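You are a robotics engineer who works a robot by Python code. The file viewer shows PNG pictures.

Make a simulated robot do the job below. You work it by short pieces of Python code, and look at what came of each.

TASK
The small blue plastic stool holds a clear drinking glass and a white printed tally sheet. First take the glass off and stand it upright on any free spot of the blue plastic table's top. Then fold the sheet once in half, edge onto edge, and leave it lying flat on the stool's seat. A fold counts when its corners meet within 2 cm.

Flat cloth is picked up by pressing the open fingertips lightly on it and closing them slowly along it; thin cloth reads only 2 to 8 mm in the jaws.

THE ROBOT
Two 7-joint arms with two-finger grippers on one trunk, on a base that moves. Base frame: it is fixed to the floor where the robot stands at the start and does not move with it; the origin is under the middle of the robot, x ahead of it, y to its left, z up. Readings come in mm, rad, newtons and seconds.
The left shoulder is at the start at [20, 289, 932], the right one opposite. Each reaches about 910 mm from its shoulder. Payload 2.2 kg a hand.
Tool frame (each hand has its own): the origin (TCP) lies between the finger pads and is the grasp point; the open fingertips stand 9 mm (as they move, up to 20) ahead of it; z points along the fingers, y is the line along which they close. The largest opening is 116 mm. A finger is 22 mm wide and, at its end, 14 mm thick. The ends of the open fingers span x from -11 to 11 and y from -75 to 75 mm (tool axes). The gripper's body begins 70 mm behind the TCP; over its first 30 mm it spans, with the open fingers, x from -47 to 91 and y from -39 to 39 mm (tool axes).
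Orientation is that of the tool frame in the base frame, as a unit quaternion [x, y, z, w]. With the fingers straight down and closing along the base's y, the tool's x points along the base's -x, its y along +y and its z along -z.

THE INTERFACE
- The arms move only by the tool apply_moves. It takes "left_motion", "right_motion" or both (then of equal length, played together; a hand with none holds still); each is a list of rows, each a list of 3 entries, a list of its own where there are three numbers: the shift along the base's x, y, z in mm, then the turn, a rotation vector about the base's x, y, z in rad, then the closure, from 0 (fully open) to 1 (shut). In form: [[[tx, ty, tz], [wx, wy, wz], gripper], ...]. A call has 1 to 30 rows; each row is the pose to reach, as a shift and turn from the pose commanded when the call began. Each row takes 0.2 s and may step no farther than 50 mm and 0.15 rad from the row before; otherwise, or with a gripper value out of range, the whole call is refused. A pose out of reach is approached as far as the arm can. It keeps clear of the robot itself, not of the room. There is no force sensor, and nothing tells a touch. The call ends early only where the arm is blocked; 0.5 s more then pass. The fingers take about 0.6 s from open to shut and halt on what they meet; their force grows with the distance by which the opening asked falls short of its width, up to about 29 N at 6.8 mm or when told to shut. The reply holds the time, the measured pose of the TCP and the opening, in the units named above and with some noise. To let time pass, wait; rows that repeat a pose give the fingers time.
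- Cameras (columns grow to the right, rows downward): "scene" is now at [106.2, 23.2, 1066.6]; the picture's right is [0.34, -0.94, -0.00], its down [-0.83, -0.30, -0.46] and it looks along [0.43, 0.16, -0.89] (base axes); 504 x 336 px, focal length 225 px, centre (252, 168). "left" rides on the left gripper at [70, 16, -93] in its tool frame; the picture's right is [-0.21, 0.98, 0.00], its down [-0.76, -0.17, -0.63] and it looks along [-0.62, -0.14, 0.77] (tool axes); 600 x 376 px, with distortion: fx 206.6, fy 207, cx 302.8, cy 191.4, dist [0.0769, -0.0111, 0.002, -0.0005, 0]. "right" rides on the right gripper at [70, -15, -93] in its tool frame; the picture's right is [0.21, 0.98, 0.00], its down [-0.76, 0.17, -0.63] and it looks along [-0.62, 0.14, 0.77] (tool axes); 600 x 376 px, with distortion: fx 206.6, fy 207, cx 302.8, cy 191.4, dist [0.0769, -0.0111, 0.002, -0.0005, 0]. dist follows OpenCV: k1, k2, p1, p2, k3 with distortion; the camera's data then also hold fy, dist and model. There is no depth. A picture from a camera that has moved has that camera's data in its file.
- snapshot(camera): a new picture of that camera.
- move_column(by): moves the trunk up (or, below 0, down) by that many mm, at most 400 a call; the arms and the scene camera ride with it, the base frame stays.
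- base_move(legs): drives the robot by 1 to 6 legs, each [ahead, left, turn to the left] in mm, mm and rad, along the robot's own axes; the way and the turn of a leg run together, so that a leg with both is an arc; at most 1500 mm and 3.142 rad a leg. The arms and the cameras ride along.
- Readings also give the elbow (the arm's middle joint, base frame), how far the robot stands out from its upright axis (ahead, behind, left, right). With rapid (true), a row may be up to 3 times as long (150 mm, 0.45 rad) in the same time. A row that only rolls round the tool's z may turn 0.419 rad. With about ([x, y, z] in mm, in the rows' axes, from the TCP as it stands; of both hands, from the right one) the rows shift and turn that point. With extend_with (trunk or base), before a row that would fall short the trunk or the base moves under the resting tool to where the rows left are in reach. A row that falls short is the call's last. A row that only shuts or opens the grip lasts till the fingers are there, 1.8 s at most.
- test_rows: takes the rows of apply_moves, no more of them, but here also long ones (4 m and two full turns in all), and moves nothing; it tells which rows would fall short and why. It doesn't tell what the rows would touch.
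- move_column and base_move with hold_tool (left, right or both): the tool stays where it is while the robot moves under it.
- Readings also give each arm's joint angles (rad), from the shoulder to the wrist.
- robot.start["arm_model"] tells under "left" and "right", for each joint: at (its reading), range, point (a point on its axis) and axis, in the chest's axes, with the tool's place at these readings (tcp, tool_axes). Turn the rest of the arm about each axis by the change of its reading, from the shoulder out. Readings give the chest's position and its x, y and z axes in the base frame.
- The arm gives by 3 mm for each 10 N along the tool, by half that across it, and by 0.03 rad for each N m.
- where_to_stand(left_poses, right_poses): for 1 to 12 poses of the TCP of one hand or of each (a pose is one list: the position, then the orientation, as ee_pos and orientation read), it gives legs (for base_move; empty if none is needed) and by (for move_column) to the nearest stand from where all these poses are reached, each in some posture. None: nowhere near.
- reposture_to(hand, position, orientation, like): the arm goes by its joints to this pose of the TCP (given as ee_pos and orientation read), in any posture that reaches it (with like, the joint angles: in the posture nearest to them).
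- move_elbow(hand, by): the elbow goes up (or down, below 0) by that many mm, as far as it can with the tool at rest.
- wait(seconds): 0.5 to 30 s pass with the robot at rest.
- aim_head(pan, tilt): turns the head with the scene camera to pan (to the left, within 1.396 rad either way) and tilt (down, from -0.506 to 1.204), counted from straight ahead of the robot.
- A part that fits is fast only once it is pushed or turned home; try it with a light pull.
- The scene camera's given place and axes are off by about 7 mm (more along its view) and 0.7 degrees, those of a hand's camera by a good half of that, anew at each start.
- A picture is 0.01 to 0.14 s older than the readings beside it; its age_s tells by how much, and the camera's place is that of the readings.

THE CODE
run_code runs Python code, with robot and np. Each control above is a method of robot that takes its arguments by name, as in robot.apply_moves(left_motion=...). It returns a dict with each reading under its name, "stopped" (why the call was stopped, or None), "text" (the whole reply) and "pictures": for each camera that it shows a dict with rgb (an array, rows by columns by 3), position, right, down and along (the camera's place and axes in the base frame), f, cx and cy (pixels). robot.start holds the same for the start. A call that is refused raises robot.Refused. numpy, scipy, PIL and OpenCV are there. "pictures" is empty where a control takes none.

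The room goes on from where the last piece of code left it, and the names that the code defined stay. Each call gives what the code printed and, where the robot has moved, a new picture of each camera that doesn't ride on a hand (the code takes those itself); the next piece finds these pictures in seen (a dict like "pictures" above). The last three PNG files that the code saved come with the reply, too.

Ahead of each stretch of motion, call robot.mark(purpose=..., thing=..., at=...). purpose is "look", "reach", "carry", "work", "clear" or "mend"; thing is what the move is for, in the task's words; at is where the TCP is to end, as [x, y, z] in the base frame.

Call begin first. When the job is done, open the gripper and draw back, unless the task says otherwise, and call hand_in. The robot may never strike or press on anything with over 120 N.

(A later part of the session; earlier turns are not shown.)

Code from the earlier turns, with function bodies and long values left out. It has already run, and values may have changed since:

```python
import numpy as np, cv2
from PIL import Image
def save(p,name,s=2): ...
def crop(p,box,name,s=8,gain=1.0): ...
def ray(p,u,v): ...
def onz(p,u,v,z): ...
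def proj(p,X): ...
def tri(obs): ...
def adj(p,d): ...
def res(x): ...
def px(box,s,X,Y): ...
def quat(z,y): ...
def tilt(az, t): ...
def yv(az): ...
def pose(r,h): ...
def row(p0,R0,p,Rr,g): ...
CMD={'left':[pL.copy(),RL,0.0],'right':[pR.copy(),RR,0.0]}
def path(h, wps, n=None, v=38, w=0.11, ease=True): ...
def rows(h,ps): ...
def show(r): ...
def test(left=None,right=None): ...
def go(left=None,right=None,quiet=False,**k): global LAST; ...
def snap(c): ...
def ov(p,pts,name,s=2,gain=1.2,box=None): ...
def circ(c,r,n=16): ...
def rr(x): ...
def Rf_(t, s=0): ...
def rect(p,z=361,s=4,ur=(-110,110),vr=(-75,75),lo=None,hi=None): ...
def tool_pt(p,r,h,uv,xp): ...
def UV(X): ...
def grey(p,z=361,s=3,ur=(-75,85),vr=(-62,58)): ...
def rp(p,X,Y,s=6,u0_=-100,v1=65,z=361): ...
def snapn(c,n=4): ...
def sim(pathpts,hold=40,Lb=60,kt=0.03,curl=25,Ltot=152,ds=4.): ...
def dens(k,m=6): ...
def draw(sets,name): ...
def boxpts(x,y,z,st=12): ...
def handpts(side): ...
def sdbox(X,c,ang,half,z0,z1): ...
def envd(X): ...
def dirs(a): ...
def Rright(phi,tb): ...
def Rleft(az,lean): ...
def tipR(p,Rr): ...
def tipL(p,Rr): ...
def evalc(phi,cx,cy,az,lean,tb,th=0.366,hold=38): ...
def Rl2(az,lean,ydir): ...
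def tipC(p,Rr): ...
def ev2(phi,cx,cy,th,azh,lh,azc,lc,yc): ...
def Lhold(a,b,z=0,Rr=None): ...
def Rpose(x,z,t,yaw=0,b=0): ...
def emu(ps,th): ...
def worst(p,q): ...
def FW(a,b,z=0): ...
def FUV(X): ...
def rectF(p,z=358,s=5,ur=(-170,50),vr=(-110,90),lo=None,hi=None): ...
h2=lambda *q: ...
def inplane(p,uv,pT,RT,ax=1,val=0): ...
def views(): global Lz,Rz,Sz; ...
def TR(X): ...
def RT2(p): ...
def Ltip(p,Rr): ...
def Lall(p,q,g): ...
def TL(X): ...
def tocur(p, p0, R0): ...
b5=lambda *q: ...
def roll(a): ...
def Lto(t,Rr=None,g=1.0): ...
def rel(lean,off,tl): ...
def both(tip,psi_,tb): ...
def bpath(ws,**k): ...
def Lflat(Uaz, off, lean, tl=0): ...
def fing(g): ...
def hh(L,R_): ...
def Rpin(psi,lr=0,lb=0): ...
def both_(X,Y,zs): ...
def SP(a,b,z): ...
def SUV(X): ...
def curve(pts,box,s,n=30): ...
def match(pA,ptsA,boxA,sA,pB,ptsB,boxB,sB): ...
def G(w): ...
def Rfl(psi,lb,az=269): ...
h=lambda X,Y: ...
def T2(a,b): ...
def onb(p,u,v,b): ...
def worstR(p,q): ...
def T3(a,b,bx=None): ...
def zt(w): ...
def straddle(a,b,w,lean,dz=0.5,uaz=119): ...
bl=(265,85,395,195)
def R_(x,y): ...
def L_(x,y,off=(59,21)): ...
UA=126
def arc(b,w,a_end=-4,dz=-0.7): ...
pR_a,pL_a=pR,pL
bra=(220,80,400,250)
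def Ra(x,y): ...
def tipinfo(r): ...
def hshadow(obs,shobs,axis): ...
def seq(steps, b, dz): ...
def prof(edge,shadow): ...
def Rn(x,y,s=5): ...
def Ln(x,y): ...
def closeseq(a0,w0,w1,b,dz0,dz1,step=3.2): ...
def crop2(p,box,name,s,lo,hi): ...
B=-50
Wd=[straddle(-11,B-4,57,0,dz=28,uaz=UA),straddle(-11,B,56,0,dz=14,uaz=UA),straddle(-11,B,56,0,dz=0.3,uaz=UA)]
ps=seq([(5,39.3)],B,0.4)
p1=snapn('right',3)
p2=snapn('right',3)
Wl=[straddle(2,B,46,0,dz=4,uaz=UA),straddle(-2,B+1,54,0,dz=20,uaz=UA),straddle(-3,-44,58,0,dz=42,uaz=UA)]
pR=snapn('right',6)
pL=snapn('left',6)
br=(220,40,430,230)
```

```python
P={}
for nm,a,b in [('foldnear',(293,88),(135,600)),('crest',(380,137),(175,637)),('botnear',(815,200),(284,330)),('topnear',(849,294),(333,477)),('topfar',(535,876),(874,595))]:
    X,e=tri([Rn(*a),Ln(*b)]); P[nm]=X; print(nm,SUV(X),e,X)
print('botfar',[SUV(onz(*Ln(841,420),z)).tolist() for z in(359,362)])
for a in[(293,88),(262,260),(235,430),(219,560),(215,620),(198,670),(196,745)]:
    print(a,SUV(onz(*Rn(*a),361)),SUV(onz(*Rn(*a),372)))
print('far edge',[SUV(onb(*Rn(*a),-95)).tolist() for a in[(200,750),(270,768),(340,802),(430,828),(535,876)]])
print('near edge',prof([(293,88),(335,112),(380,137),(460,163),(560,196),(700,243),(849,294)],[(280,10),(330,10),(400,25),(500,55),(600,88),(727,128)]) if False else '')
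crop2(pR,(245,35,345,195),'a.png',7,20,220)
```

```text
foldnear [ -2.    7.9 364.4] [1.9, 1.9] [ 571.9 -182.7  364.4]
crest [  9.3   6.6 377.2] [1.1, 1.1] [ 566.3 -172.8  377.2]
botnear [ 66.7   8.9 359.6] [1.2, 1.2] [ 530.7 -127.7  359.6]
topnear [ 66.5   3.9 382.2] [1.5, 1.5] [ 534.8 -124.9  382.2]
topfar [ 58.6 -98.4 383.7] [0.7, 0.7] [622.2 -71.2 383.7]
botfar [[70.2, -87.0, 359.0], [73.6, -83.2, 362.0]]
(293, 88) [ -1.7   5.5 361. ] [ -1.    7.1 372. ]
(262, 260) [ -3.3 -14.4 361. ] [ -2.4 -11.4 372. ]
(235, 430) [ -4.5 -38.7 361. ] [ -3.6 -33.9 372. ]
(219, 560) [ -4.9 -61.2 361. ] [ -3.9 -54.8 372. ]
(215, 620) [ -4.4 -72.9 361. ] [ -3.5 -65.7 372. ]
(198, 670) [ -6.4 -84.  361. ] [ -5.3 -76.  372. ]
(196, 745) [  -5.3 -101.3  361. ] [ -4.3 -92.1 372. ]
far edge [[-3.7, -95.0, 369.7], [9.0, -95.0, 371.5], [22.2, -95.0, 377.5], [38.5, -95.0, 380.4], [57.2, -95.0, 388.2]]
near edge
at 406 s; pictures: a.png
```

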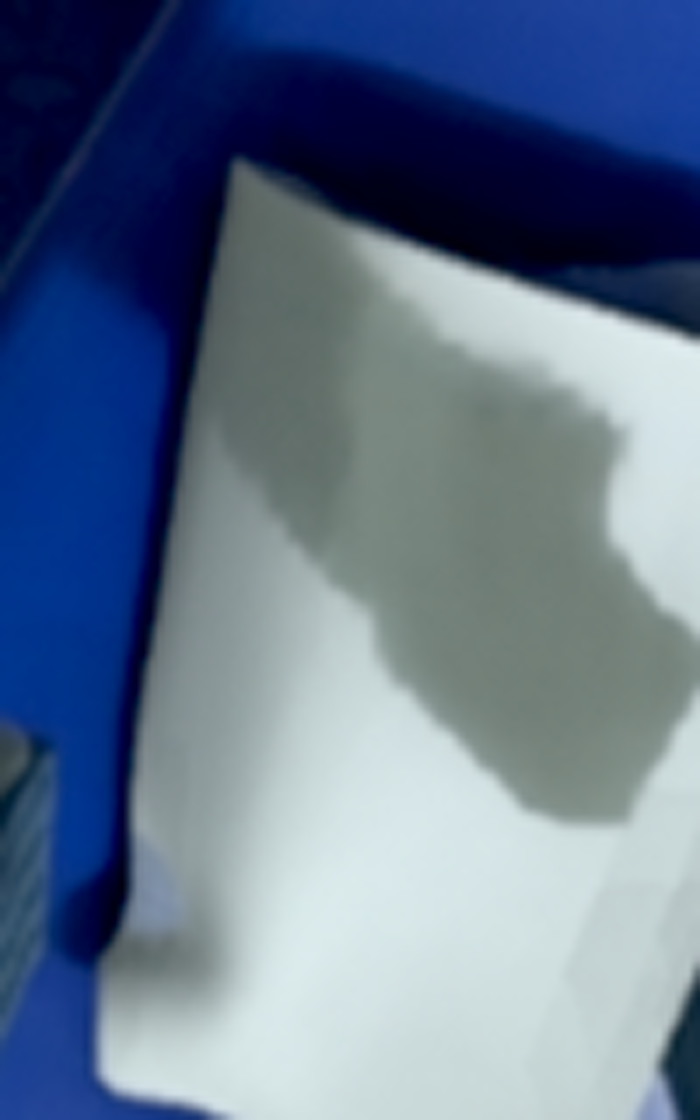

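```python
B=-44
Wd=[straddle(-8,B,24,0,dz=32,uaz=UA),straddle(-9,B,4,0,dz=20,uaz=UA),straddle(-8,B,4,0,dz=-0.5,uaz=UA)]
robot.mark(purpose='work',thing='tally sheet',at=Wd[-1][0].round().tolist())
ps=path('right',Wd,v=6,w=0.05)
r=go(right=ps)
pR=snapn('right',6); pL=snapn('left',6)
br=(230,20,510,260)
crop(pR,br,'r.png',4); crop(pL,bl,'l.png',8)
```

```text
t 409.3 stopped None
left [455.4, -89.3, 462.0] [0.151, 0.947, -0.041, 0.279] open 38.3 cmd [455. -88. 462.] J [1.419, -0.19, 1.054, 1.578, 0.747, 1.093, -1.426] elbow [355.1, 240.7, 788.6]
right [616.1, -154.1, 379.8] [-0.307, 0.952, -0.002, 0.001] open 6.0 cmd [ 616.2 -155.4  378.3] J [1.398, 0.384, 0.991, 1.171, -1.475, -0.918, 0.304] elbow [427.4, -346.9, 781.8]
chest [22.3, 3.1, 867.5] [18.3, 4.2, 0.123] [1.0, 491.0]
at 409 s; pictures: scene, r.png, l.png
```

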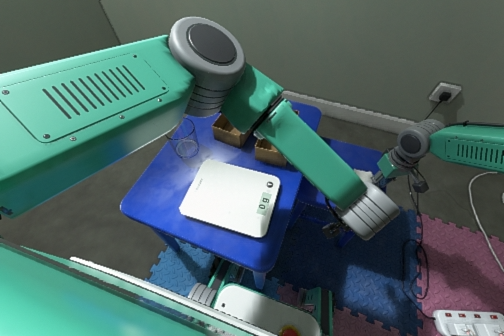

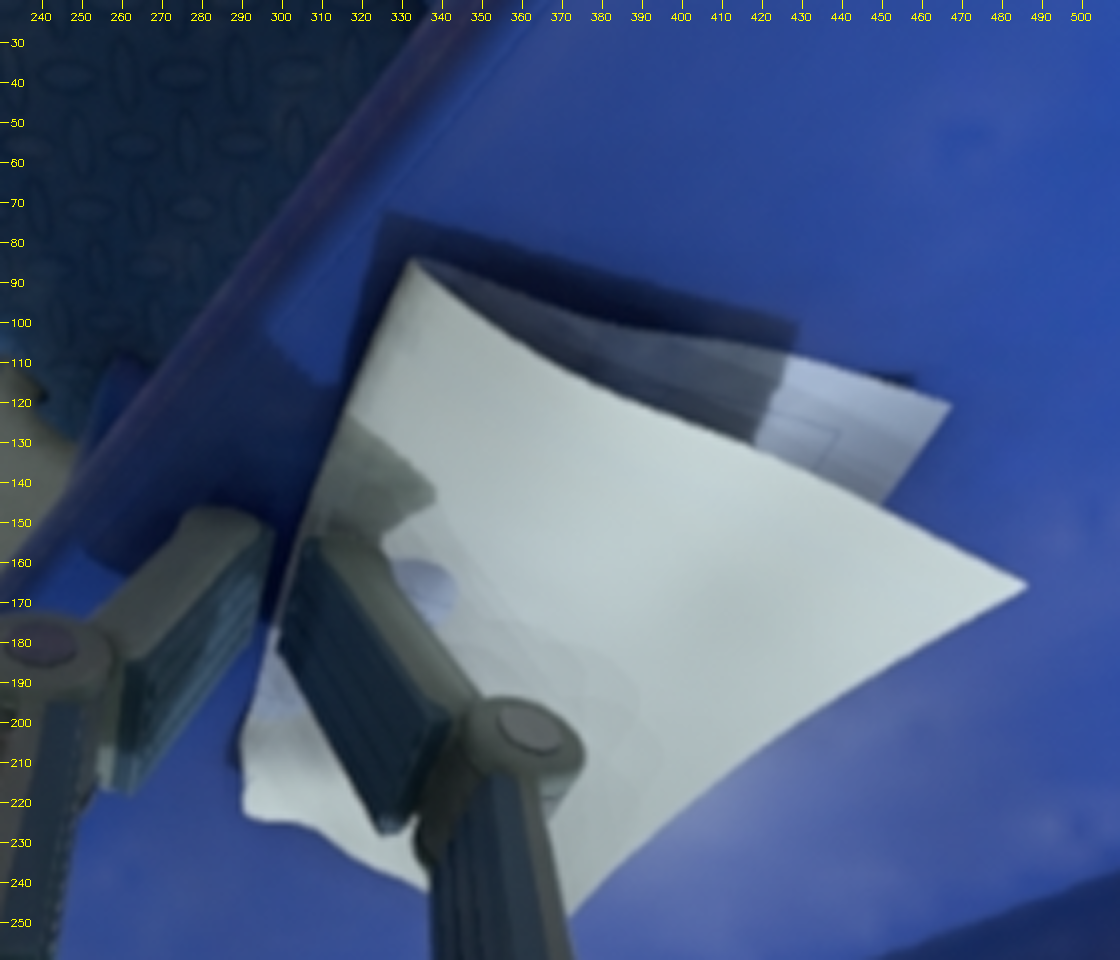

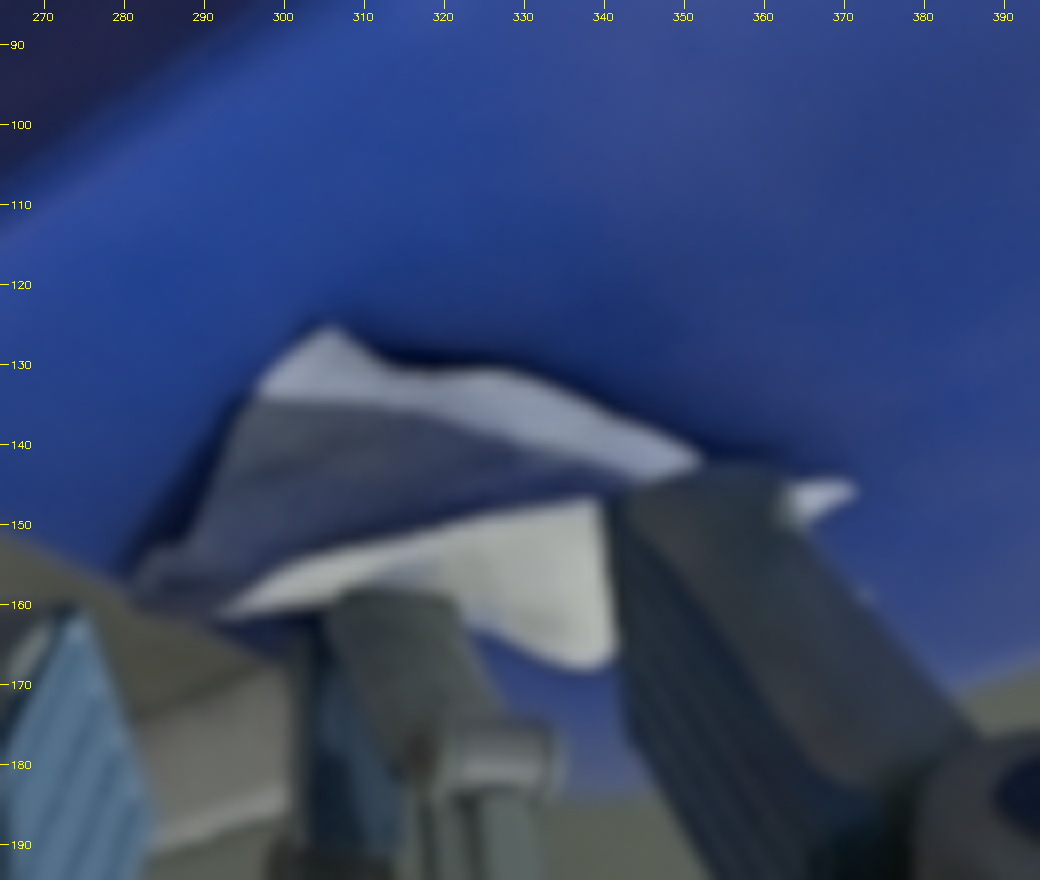

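```python
Wl=[straddle(-8,B,4,0,dz=10,uaz=UA),straddle(-7,-32,4,0,dz=26,uaz=UA),straddle(-6,-8,4,0,dz=34,uaz=UA)]
robot.mark(purpose='reach',thing='tally sheet',at=Wl[-1][0].round().tolist())
print(hh(CMD['left'],Wl[-1]))
r=go(right=path('right',Wl,v=9,w=0.05))
pR=snapn('right',6); pL=snapn('left',6)
br=(260,110,470,290)
crop(pR,br,'r.png',5); crop(pL,bl,'l.png',8)
```

```text
(np.float64(87.4), array([-11., -32.,  20.]), array([ 33.,  39., -70.]))
t 411.4 stopped None
left [455.4, -89.5, 461.8] [0.151, 0.948, -0.041, 0.278] open 38.3 cmd [455. -88. 462.] J [1.426, -0.187, 1.061, 1.587, 0.752, 1.096, -1.426] elbow [359.6, 245.6, 789.6]
right [587.2, -176.1, 412.7] [-0.308, 0.951, -0.004, 0.001] open 5.4 cmd [ 585.9 -175.   412.8] J [1.513, 0.501, 0.944, 1.424, -1.536, -0.918, 0.433] elbow [423.6, -388.9, 816.4]
chest [23.7, 1.5, 863.5] [18.3, 4.2, 0.123] [1.0, 491.0]
at 411 s; pictures: scene, r.png, l.png
```

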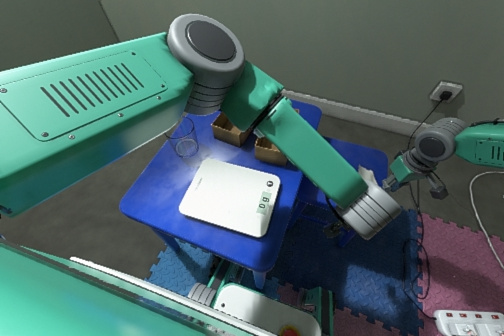

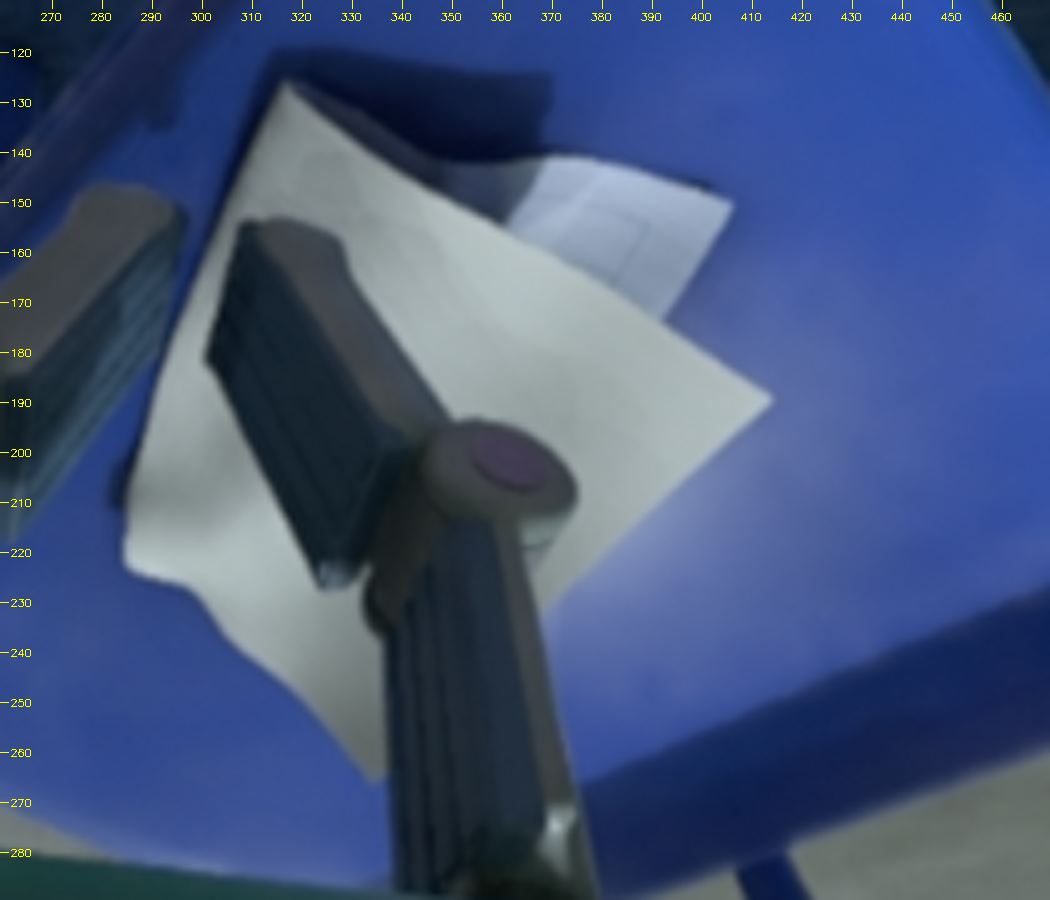

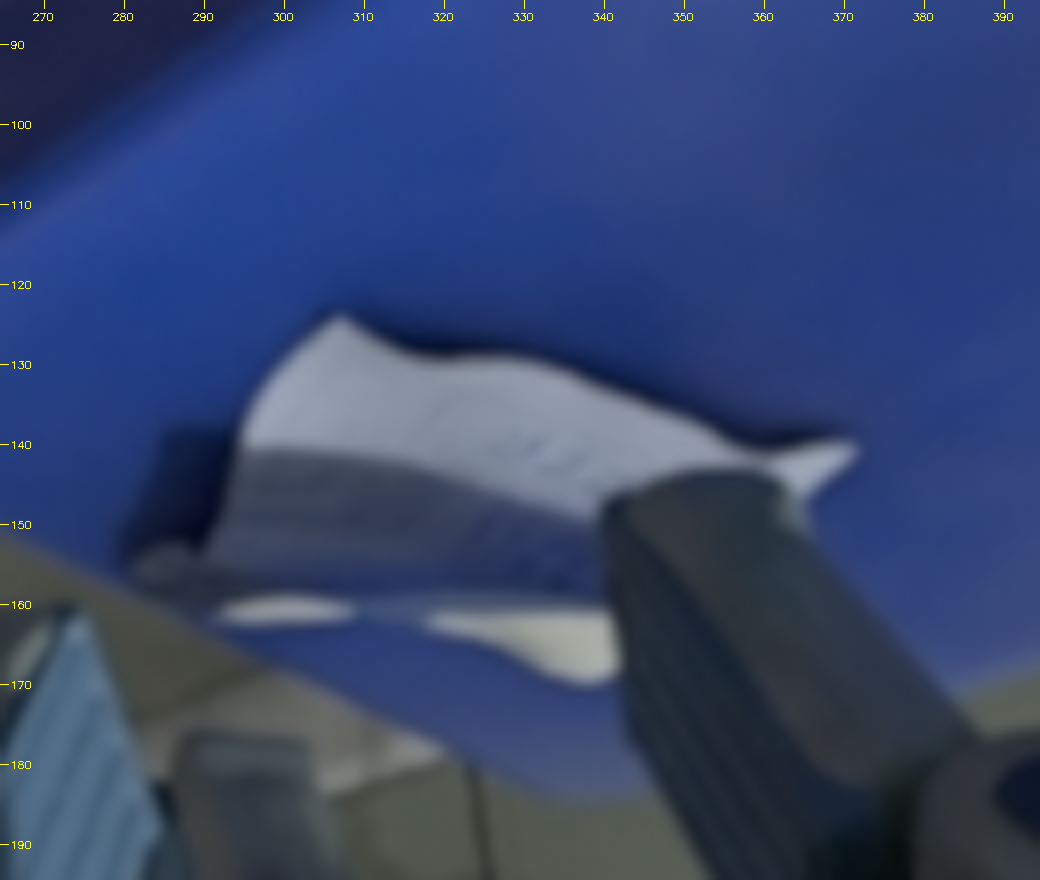

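```python
pR=snapn('right',12)
P={}
for nm,a,b in [('foldnear',(286,80),(130,580)),('botnear',(735,205),(342,316)),('topnear',(773,400),(365,615))]:
    X,e=tri([Rn(*a),Ln(*b)]); P[nm]=X; print(nm,SUV(X),e,X)
crop2(pR,(305,112,420,196),'a.png',10,10,200)
print(SUV(pR['position']))
```

```text
foldnear [  0.8  10.4 362.8] [1.3, 1.3] [ 568.2 -181.9  362.8]
botnear [ 73.2   4.1 361.1] [0.5, 0.5] [ 530.7 -119.6  361.1]
topnear [ 6.400e+01 -2.000e-01  4.027e+02] [2.6, 2.6] [ 539.6 -124.6  402.7]
[-19.8  63.  506.5]
at 411 s; pictures: a.png
```

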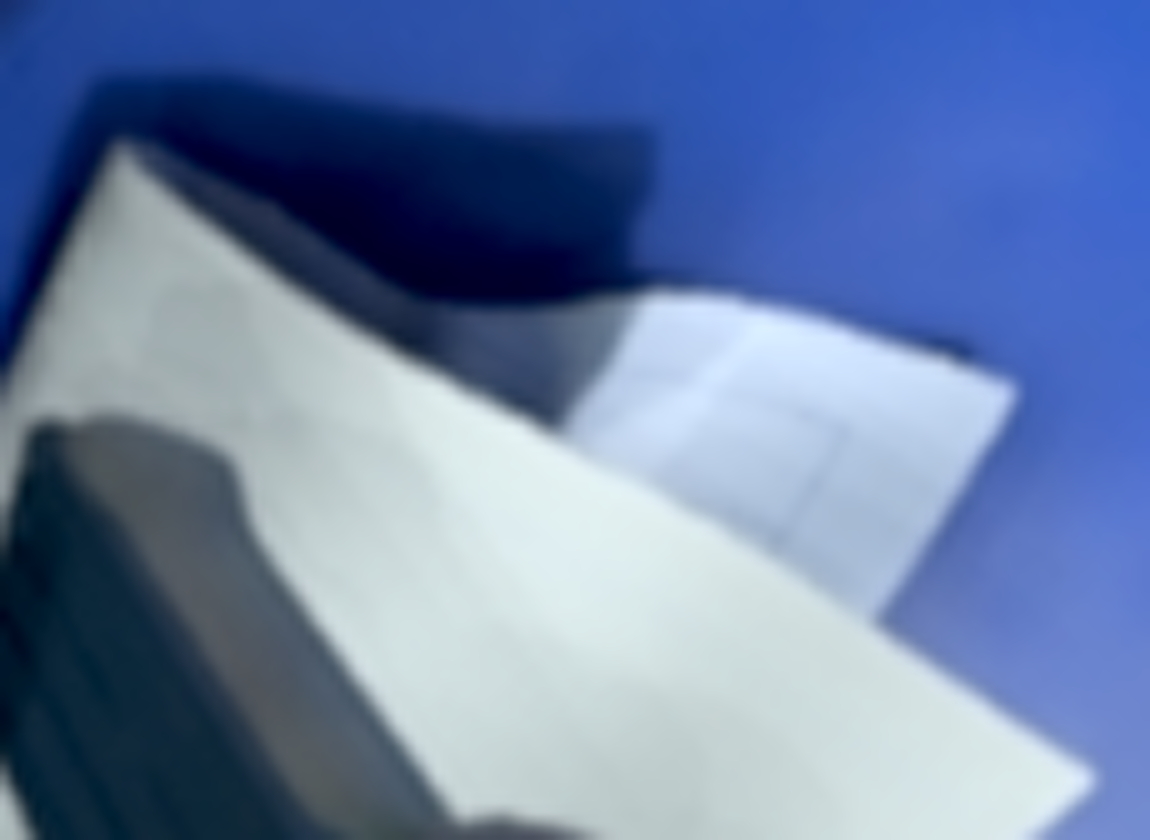

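```python
bx=(305,112,420,196)
def edgeprof(p,bx,s,pts,P0,P1):
    # intersect with the vertical plane through P0,P1
    n=np.cross(P1-P0,[0,0,1.]); n/=np.linalg.norm(n); out=[]
    for q in pts:
        o,d=ray(p,*px(bx,s,*q)); X=o+d*((P0-o)@n)/(d@n); out.append(SUV(X))
    out=np.array(out); L=np.r_[0,np.cumsum(np.linalg.norm(np.diff(out,axis=0),axis=1))]
    ang=np.degrees(np.arctan2(np.diff(out[:,2]),np.hypot(np.diff(out[:,0]),np.diff(out[:,1]))))
    for i,(x,l) in enumerate(zip(out,L)): print(x.tolist(),round(l,1),round(ang[i]) if i<len(ang) else '')
print('bottom'); edgeprof(pR,bx,10,[(125,137),(200,172),(275,205),(345,255),(420,298),(530,306),(650,287),(760,300),(880,335),(1020,387)],P['foldnear'],P['botnear'])
print('top'); edgeprof(pR,bx,10,[(125,137),(210,222),(300,300),(420,365),(560,435),(720,525),(880,625),(1097,778)],P['foldnear'],P['topnear'])
```

```text
bottom
[0.7, 10.4, 365.9] 0.0 21
[6.1, 9.9, 368.0] 5.8 19
[11.4, 9.5, 369.8] 11.4 48
[15.9, 9.1, 374.8] 18.2 35
[20.8, 8.6, 378.2] 24.2 -25
[29.7, 7.9, 374.0] 34.0 -41
[41.4, 6.9, 363.9] 49.5 -21
[51.6, 6.0, 359.9] 60.5 -1
[61.7, 5.1, 359.7] 70.6 11
[72.8, 4.1, 361.9] 82.0 
top
[0.7, 10.4, 365.9] 0.0 57
[6.4, 9.5, 374.9] 10.7 51
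[12.1, 8.5, 382.0] 19.9 20
[20.3, 7.1, 385.0] 28.7 15
[29.9, 5.5, 387.6] 38.8 23
[40.3, 3.8, 392.1] 50.2 32
[49.9, 2.2, 398.1] 61.7 41
[61.1, 0.3, 408.0] 76.7
at 411 s; pictures: none, as the robot has not moved
```

```python
for a in[(286,80),(228,195),(195,275),(165,350),(145,425),(128,490),(125,560)]:
    print(a,SUV(onz(*Rn(*a),361)),SUV(onz(*Rn(*a),370)))
print('top edge',[SUV(onz(*Rn(*a),z)).tolist() for a,z in[((773,400),403),((660,500),400),((550,610),398),((375,783),398),((375,783),392)]])
print('botfar',SUV(onz(*Ln(860,448),360)))
```

```text
(286, 80) [  1.2   8.3 361. ] [-1.00e-01  1.17e+01  3.70e+02]
(228, 195) [ -2.9 -11.1 361. ] [ -4.   -6.5 370. ]
(195, 275) [ -5.  -26.4 361. ] [ -6.  -20.9 370. ]
(165, 350) [ -7.1 -42.4 361. ] [ -7.9 -35.9 370. ]
(145, 425) [ -7.6 -60.  361. ] [ -8.4 -52.4 370. ]
(128, 490) [ -8.  -76.9 361. ] [ -8.7 -68.3 370. ]
(125, 560) [ -5.4 -96.7 361. ] [ -6.3 -86.8 370. ]
top edge [[65.2, -3.0, 403.0], [62.4, -24.6, 400.0], [58.6, -52.3, 398.0], [46.8, -106.1, 398.0], [50.5, -115.4, 392.0]]
botfar [ 65.7 -94.8 360. ]
at 411 s; pictures: none, as the robot has not moved
```

```python
def shifted(p,dT):
    q=dict(p); q['position']=np.array(p['position'])+np.array(dT); return q
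now=np.array([587.2,-176.1,412.7])
p5=shifted(pR,np.array([616.1,-154.1,379.8])-now); b5=(230,20,510,260)
A=onz(p5,*px(b5,4,412,258),363); Bc=onz(p5,*px(b5,4,953,405),363)
print(SUV(A),SUV(Bc),SUV(p5['position']))
edgeprof(p5,b5,4,[(412,258),(500,290),(600,322),(700,338),(790,352),(870,378),(953,405)],A,Bc)
# first picture of this stretch
print('start')
A=onz(pR_a,*px(bra,6,245,198),364); Bc=onz(pR_a,*px(bra,6,863,227),359.5)
edgeprof(pR_a,bra,6,[(245,198),(420,230),(480,236),(545,238),(640,228),(720,215),(800,220),(863,227)],A,Bc)
```

```text
[ -0.8   6.1 363. ] [ 72.9   3.2 363. ] [-19.   26.7 473.6]
[-0.8, 6.1, 363.0] 0.0 19
[9.8, 5.7, 366.6] 11.2 10
[22.1, 5.2, 368.7] 23.7 -22
[37.5, 4.6, 362.5] 40.3 -22
[53.2, 4.0, 356.2] 57.2 18
[63.1, 3.6, 359.5] 67.7 20
[72.9, 3.2, 363.0] 78.1 
start
[0.0, -0.6, 364.0] 0.0 16
[21.0, -0.1, 369.9] 21.8 4
[27.9, 0.1, 370.4] 28.7 -5
[35.5, 0.3, 369.7] 36.4 -25
[47.1, 0.6, 364.4] 49.1 -30
[57.5, 0.9, 358.3] 61.2 0
[67.5, 1.1, 358.3] 71.2 9
[75.0, 1.3, 359.5] 78.8
at 411 s; pictures: none, as the robot has not moved
```

```python
O=SP(-1.5,8,0); UA=122; U=dirs(UA)[0]; V=dirs(UA+90)[0]
print([SUV(onz(*Rn(*a),361)).tolist() for a in[(286,80),(195,275),(165,350),(145,425),(128,490),(125,560)]],SUV(P['botnear']))
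B=-54
Wd=[straddle(-8,-22,24,0,dz=46,uaz=UA),straddle(-9.5,B+4,53,0,dz=46,uaz=UA),straddle(-9.5,B,54,0,dz=36,uaz=UA),straddle(-6.5,B,54,0,dz=17,uaz=UA),straddle(-5,B,54,0,dz=-0.8,uaz=UA)]
robot.mark(purpose='mend',thing='tally sheet',at=Wd[-1][0].round().tolist())
ps=path('right',Wd,v=8,w=0.05)
print(len(ps),[round(114.4-116*p[2]) for p in ps])
r=go(right=ps)
pR=snapn('right',6); pL=snapn('left',6)
br=(200,20,480,260)
crop(pR,br,'r.png',4); crop(pL,bl,'l.png',8)
```

```text
[[2.7, 0.5, 361.0], [-1.1, -34.6, 361.0], [-2.1, -50.7, 361.0], [-1.3, -68.2, 361.0], [-0.6, -85.2, 361.0], [3.4, -104.7, 361.0]] [ 74.8   1.3 361.1]
15 [8, 15, 24, 31, 37, 44, 50, 53, 54, 54, 54, 54, 54, 54, 54]
t 414.6 stopped None
left [455.3, -89.4, 462.2] [0.151, 0.947, -0.041, 0.279] open 38.3 cmd [455. -88. 462.] J [1.428, -0.187, 1.061, 1.587, 0.754, 1.098, -1.426] elbow [358.9, 244.9, 789.6]
right [605.1, -135.6, 380.9] [-0.276, 0.961, -0.001, 0.002] open 54.4 cmd [ 605.6 -135.1  378.8] J [1.417, 0.367, 0.981, 1.218, -1.492, -0.915, 0.438] elbow [429.0, -341.6, 784.6]
chest [23.3, 1.9, 863.2] [18.4, 4.2, 0.123] [1.0, 491.0]
at 415 s; pictures: scene, r.png, l.png
```

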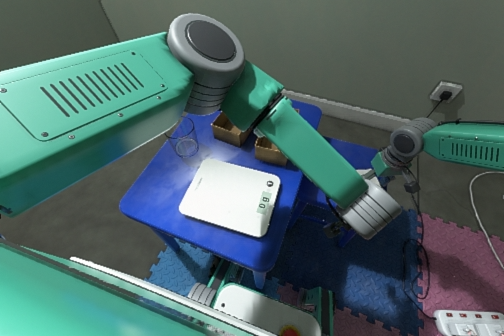

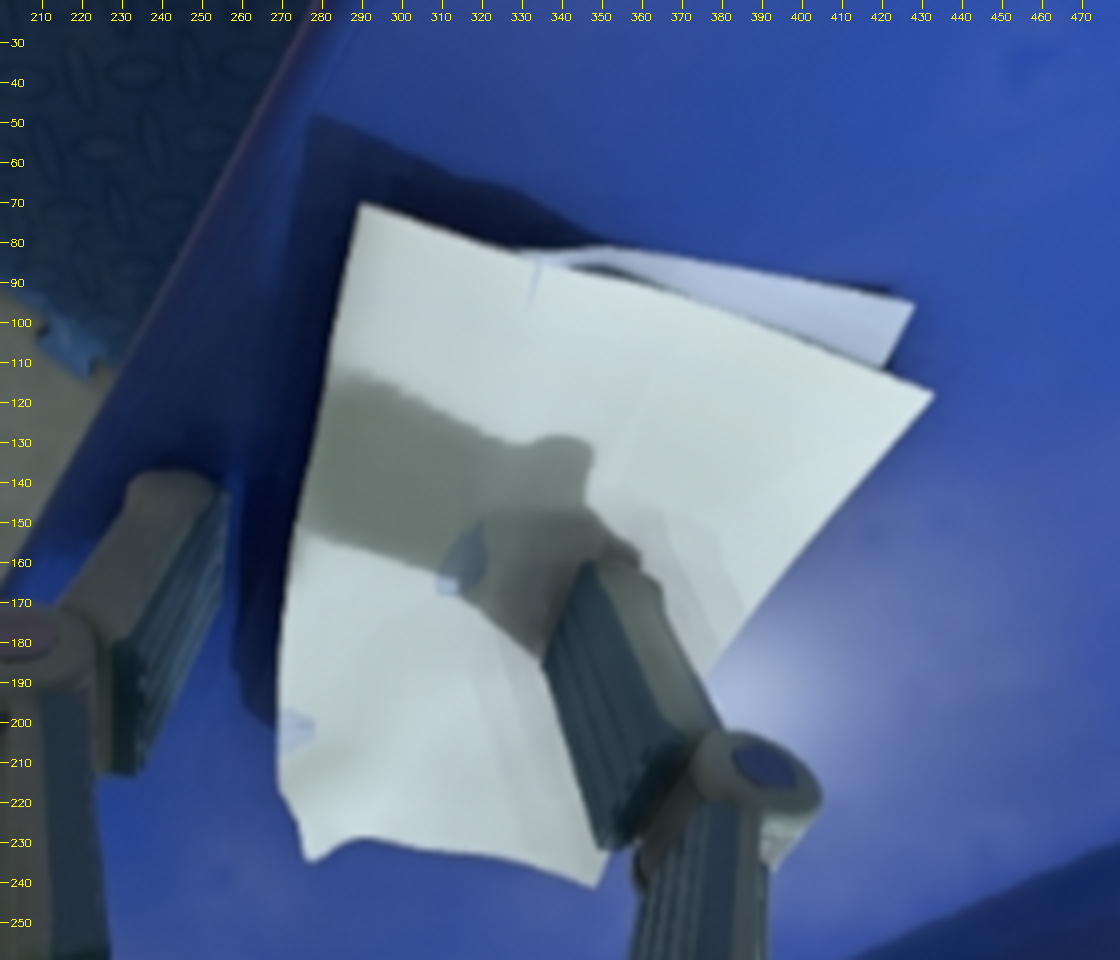

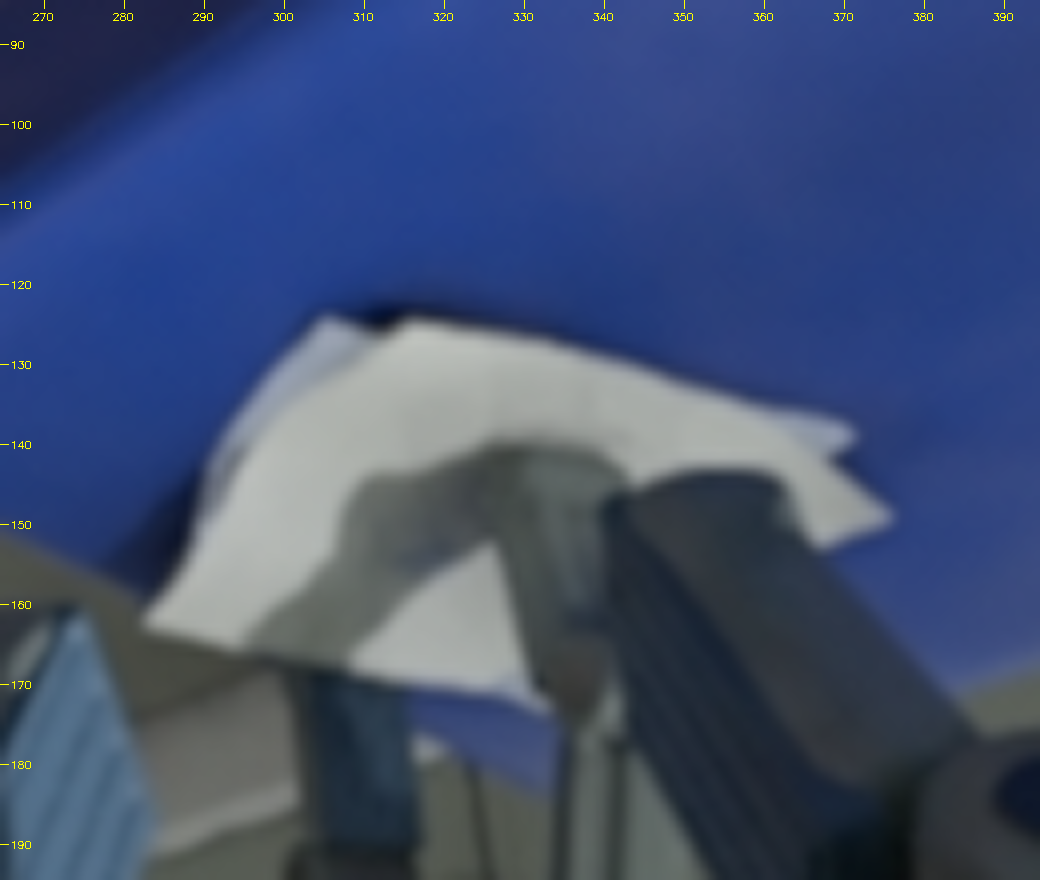

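```python
def Rn(x,y,s=4): return (pR,)+px(br,s,x,y)
P={}
for nm,a,b in [('foldnear',(362,203),(143,625)),('botnear',(915,303),(326,316)),('topnear',(935,395),(408,318)),('topfar',(597,888),(897,518))]:
    X,e=tri([Rn(*a),Ln(*b)]); P[nm]=X; print(nm,SUV(X),e)
print('botfar',[SUV(onz(*Ln(860,436),z)).tolist() for z in(360,364,368)])
for a in[(362,203),(320,400),(295,540),(280,660),(280,790),(310,860)]:
    print(a,SUV(onz(*Rn(*a),366)),SUV(onz(*Rn(*a),376)))
print('fold h',[hshadow(Rn(*a),Rn(*b),0).tolist() for a,b in[((335,320),(285,220)),((305,470),(250,400)),((283,640),(232,590))]])
print('tips',SUV(onz(*Rn(226,490),360)),SUV(onz(*Rn(588,562),360)))
```

```text
foldnear [  3.7   1.2 372.1] [1.5, 1.5]
botnear [ 73.    2.1 360.4] [0.9, 0.9]
topnear [ 80.   -6.5 363.6] [1.1, 1.1]
topfar [  70.9 -107.2  370.3] [0.2, 0.2]
botfar [[76.4, -95.8, 360.0], [80.7, -90.2, 364.0], [85.0, -84.6, 368.0]]
(362, 203) [  4.1  -1.2 366. ] [  4.2   0.5 376. ]
(320, 400) [  2.5 -23.9 366. ] [  2.9 -20.  376. ]
(295, 540) [  1.9 -45.1 366. ] [  2.3 -39.2 376. ]
(280, 660) [  2.3 -67.7 366. ] [  2.6 -59.7 376. ]
(280, 790) [  5.9 -98.2 366. ] [  5.9 -87.4 376. ]
(310, 860) [  14.2 -117.2  366. ] [  13.4 -104.6  376. ]
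fold h [[3.1, -12.3, 371.5], [2.2, -30.0, 374.2], [2.6, -56.7, 375.0]]
tips [ -9.3 -42.6 360. ] [ 47.2 -42.4 360. ]
at 415 s; pictures: none, as the robot has not moved
```

```python
def along(a,b,w,dz,psi=None):
    q=Rfl(UA+90 if psi is None else psi,0,0)
    return (SP(a,b,359.4+dz+zt(w)),q,G(w))
q=along(20,-50,42,0); print(q[1].as_matrix().round(2),q[0])
Wr=[straddle(-6,B,54,0,dz=20,uaz=UA),along(19,-53,50,50,psi=UA+165),along(19,-51,42,52,psi=UA+115),along(20,-50,42,40)]
ps=path('right',Wr,v=14,w=0.13)
print(len(ps),min(hh(CMD['left'],p)[0] for p in ps),hh(CMD['left'],along(20,-50,42,0)))
print(test(right=ps))
```

```text
[[-0.53  0.85  0.  ]
 [ 0.85  0.53  0.  ]
 [ 0.    0.   -1.  ]] [ 603.27679161 -138.89496829  380.19325737]
17 59.0 (np.float64(42.1), array([-11.,  29.,  20.]), array([ 94., -36., -78.]))
every row is in reach
at 415 s; pictures: scene
```

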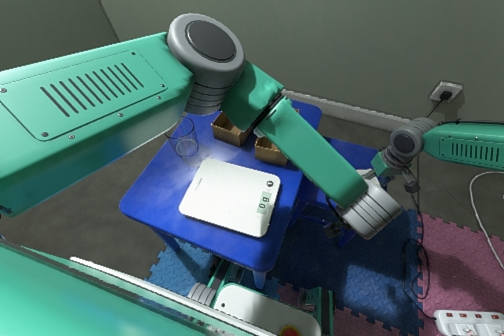

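```python
robot.mark(purpose='mend',thing='tally sheet',at=Wr[-1][0].round().tolist())
r=go(right=ps)
pR=snapn('right',6); pL=snapn('left',6)
br=(210,50,430,240)
crop(pR,br,'r.png',5); crop(pL,bl,'l.png',8)
```

```text
t 418.4 stopped None
left [455.6, -89.4, 461.9] [0.151, 0.948, -0.041, 0.278] open 38.3 cmd [455. -88. 462.] J [1.428, -0.187, 1.061, 1.587, 0.754, 1.098, -1.426] elbow [361.0, 240.8, 788.6]
right [603.0, -139.5, 418.7] [0.485, 0.874, -0.002, -0.002] open 42.9 cmd [ 603.3 -138.9  420.2] J [1.525, 0.394, 0.929, 1.316, -1.429, -0.925, 2.028] elbow [432.2, -352.9, 821.4]
chest [23.8, 1.8, 863.0] [18.3, 4.2, 0.123] [1.0, 491.0]
at 418 s; pictures: scene, r.png, l.png
```

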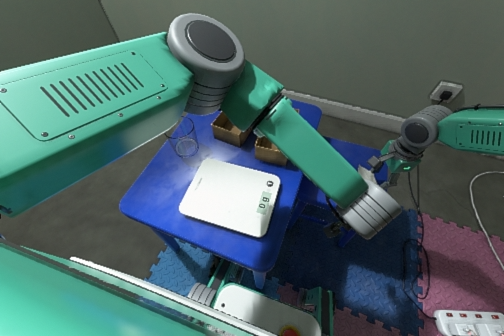

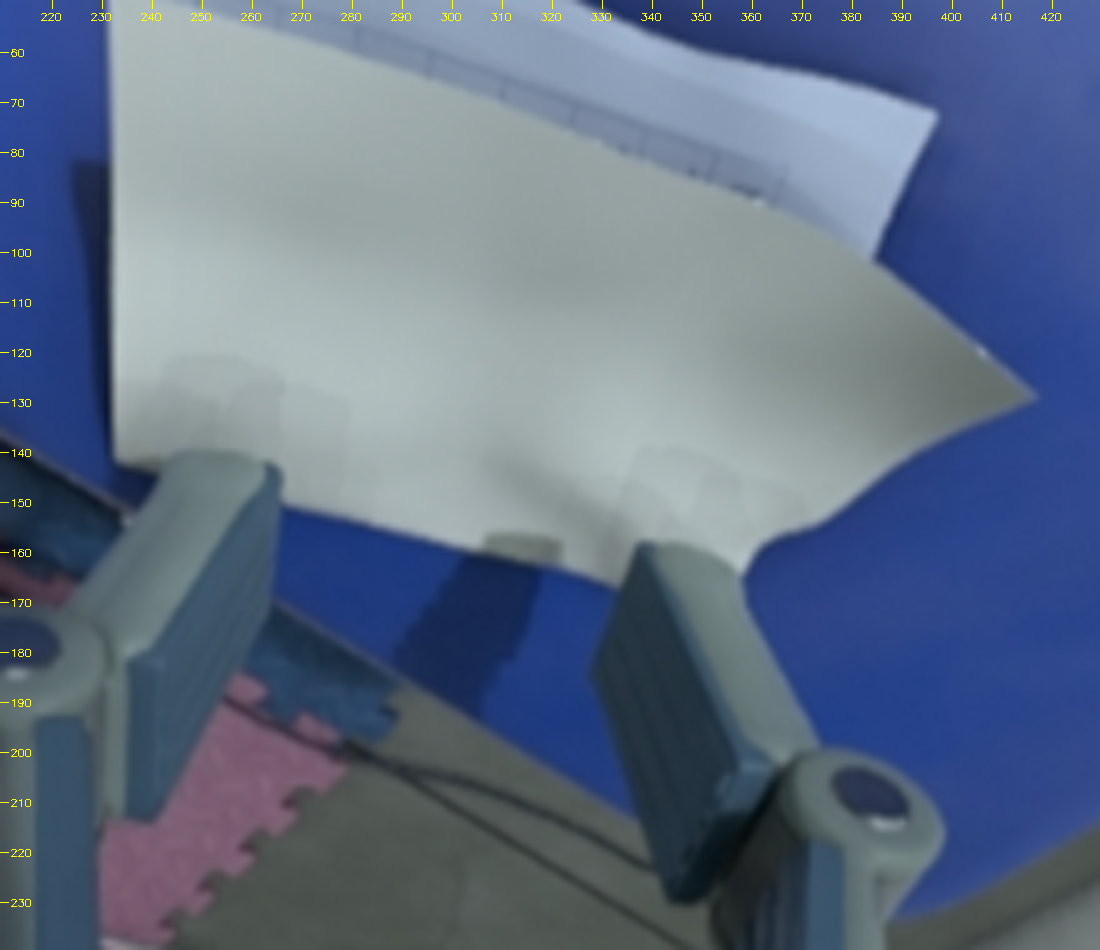

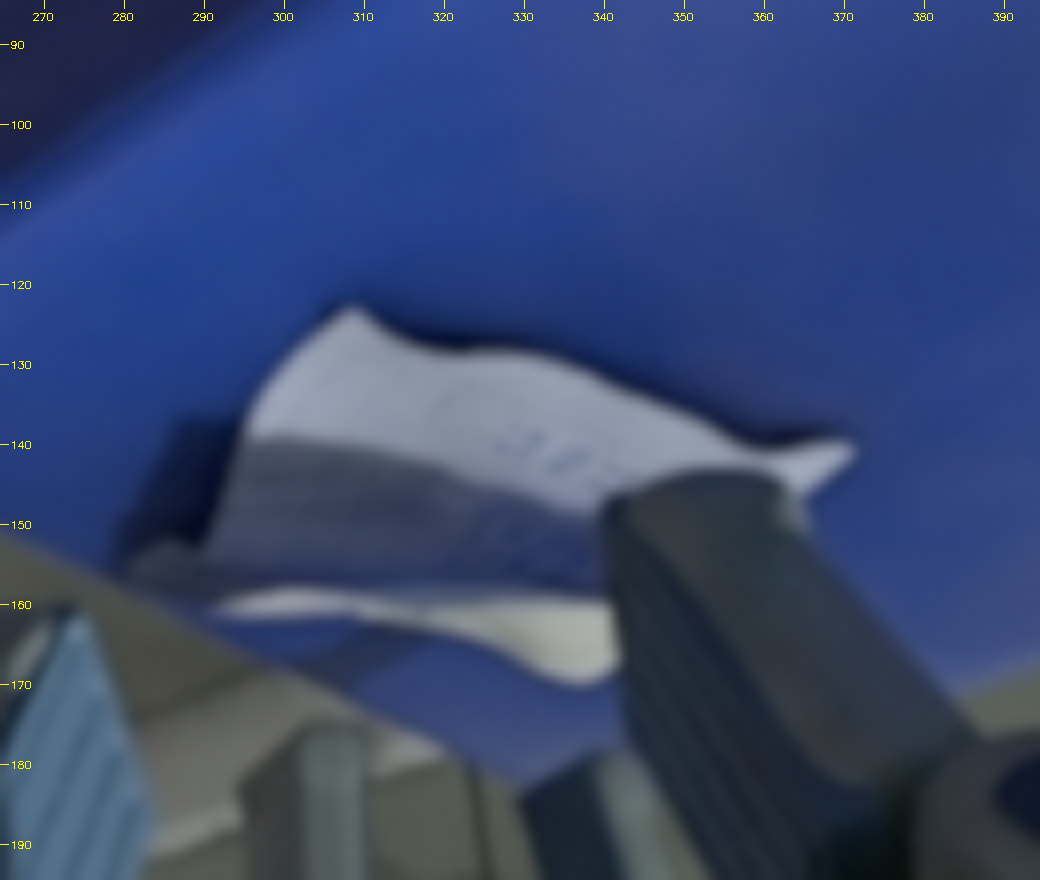

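```python
def Rn(x,y,s=5): return (pR,)+px(br,s,x,y)
F=[SUV(onz(*Rn(*a),362)) for a in[(115,462),(285,505),(480,555),(610,585)]]; print([f.tolist() for f in F])
X,e=tri([Rn(938,113),Ln(858,450)]); print('botfar',SUV(X),e)
print('topfar',[SUV(onz(*Rn(1038,397),z)).tolist() for z in(395,405,415)])
crop(pR,(190,0,450,200),'r.png',4)
```

```text
[[7.2, 5.0, 362.0], [5.7, -21.4, 362.0], [3.5, -54.0, 362.0], [2.6, -76.9, 362.0]]
botfar [ 76.5 -95.2 362.4] [0.5, 0.5]
topfar [[56.1, -107.4, 395.0], [59.0, -101.1, 405.0], [61.9, -94.8, 415.0]]
at 418 s; pictures: r.png
```

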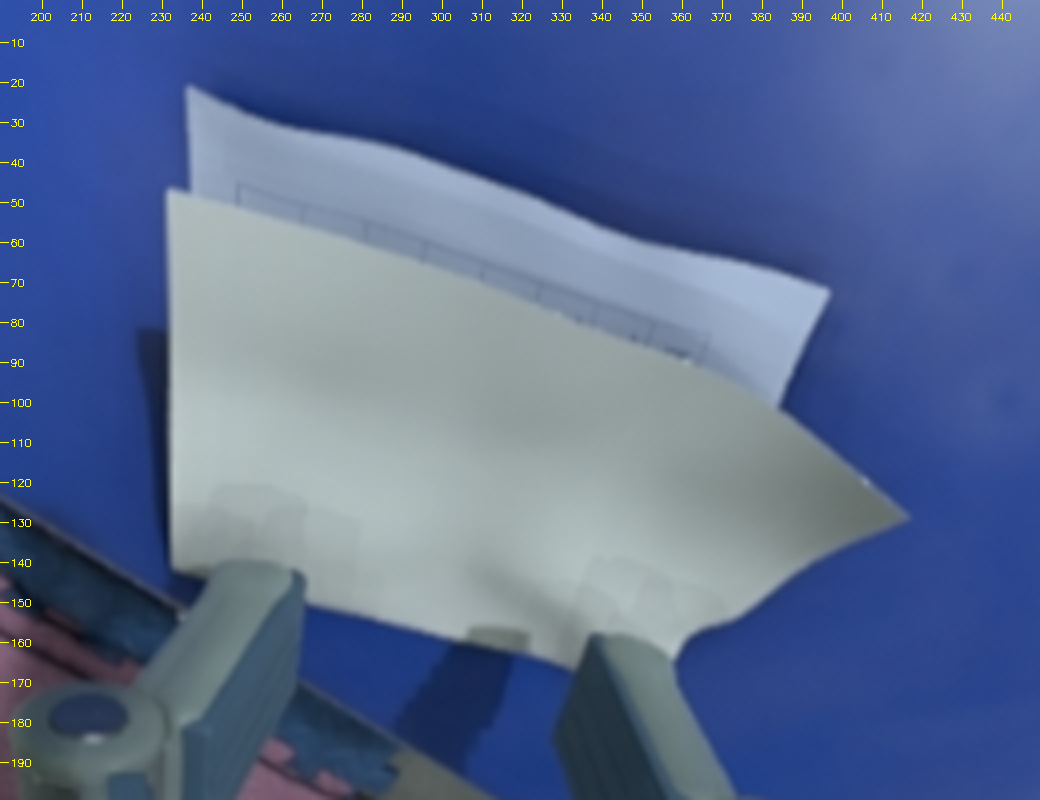

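```python
Wd=[along(23,-47,46,28),along(24,-47,46,-0.3)]
robot.mark(purpose='work',thing='tally sheet',at=Wd[-1][0].round().tolist())
r=go(right=path('right',Wd,v=6,w=0.05))
pR=snapn('right',6); pL=snapn('left',6)
br=(180,0,480,220)
crop(pR,br,'r.png',4); crop(pL,bl,'l.png',8)
```

```text
t 420.4 stopped None
left [455.4, -89.4, 462.1] [0.151, 0.947, -0.041, 0.279] open 38.3 cmd [455. -88. 462.] J [1.428, -0.187, 1.061, 1.587, 0.754, 1.098, -1.426] elbow [360.2, 243.1, 789.2]
right [598.3, -137.7, 380.9] [0.485, 0.875, -0.002, -0.001] open 46.5 cmd [ 598.6 -137.1  379.8] J [1.45, 0.361, 0.922, 1.248, -1.452, -0.885, 2.021] elbow [430.7, -341.6, 795.1]
chest [23.3, 1.9, 863.1] [18.3, 4.2, 0.123] [1.0, 491.0]
at 420 s; pictures: scene, r.png, l.png
```

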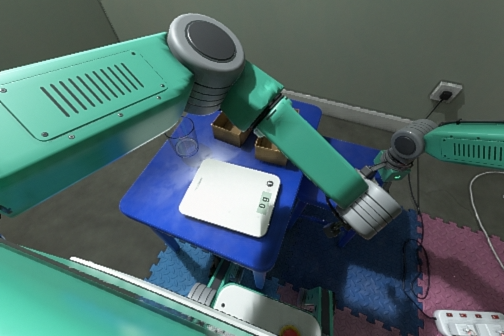

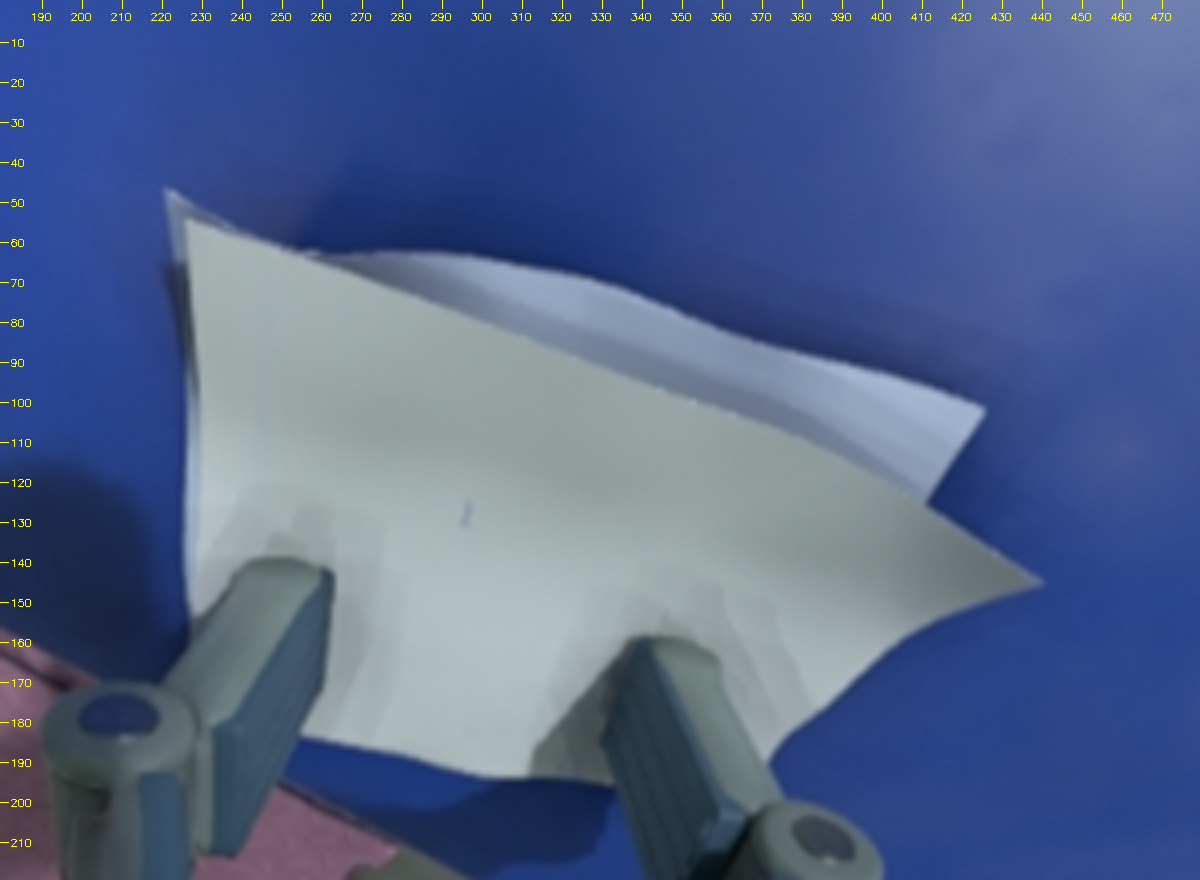

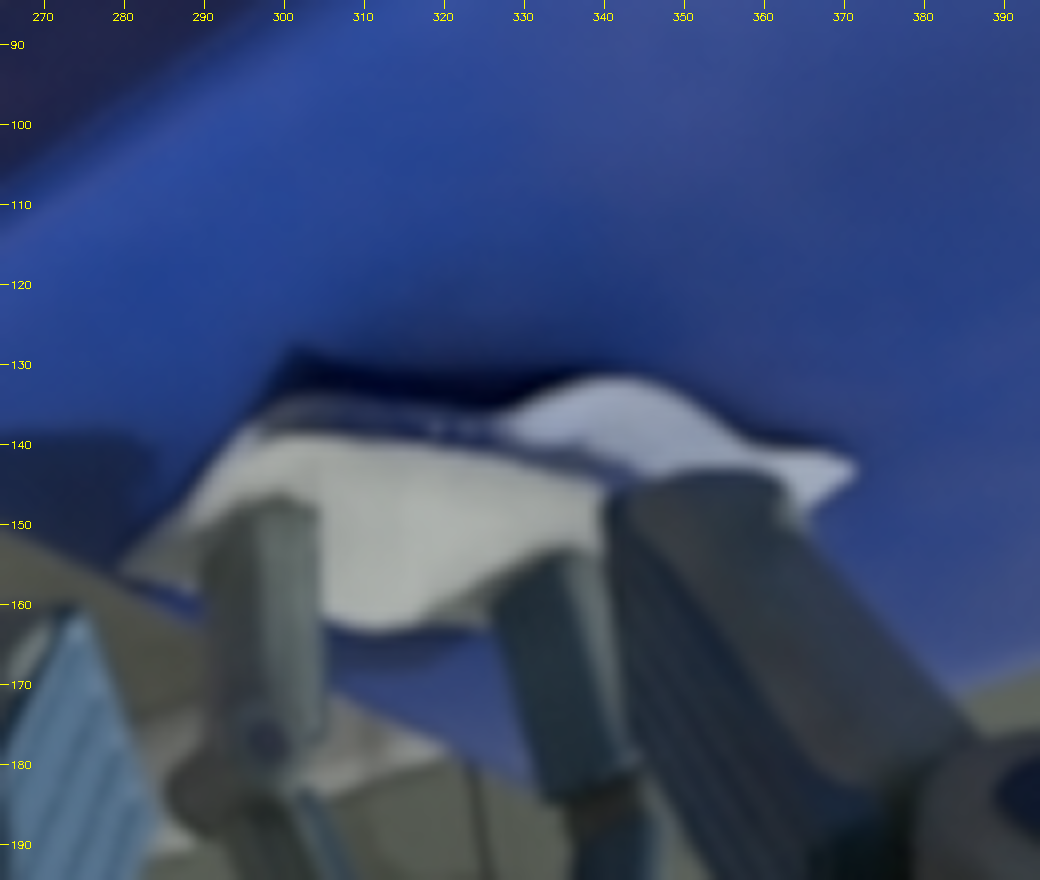

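```python
pR_l,pL_l=pR,pL
Wl=[along(24,-47,46,12),along(24,-50,46,46)]
robot.mark(purpose='clear',thing='tally sheet',at=Wl[-1][0].round().tolist())
r=go(right=path('right',Wl,v=10,w=0.05))
pR=snapn('right',6); pL=snapn('left',6)
br=(200,10,440,200)
crop(pR,br,'r.png',5); crop(pL,bl,'l.png',8)
```

```text
t 422.1 stopped None
left [455.5, -89.5, 461.8] [0.151, 0.948, -0.041, 0.278] open 38.3 cmd [455. -88. 462.] J [1.428, -0.187, 1.061, 1.587, 0.754, 1.098, -1.426] elbow [360.2, 243.1, 789.2]
right [600.9, -134.9, 426.2] [0.485, 0.874, -0.004, -0.002] open 46.5 cmd [ 601.2 -135.5  426.1] J [1.536, 0.393, 0.934, 1.335, -1.436, -0.935, 2.047] elbow [432.1, -352.4, 824.4]
chest [23.8, 1.8, 863.0] [18.3, 4.2, 0.123] [1.0, 491.0]
at 422 s; pictures: scene, r.png, l.png
```

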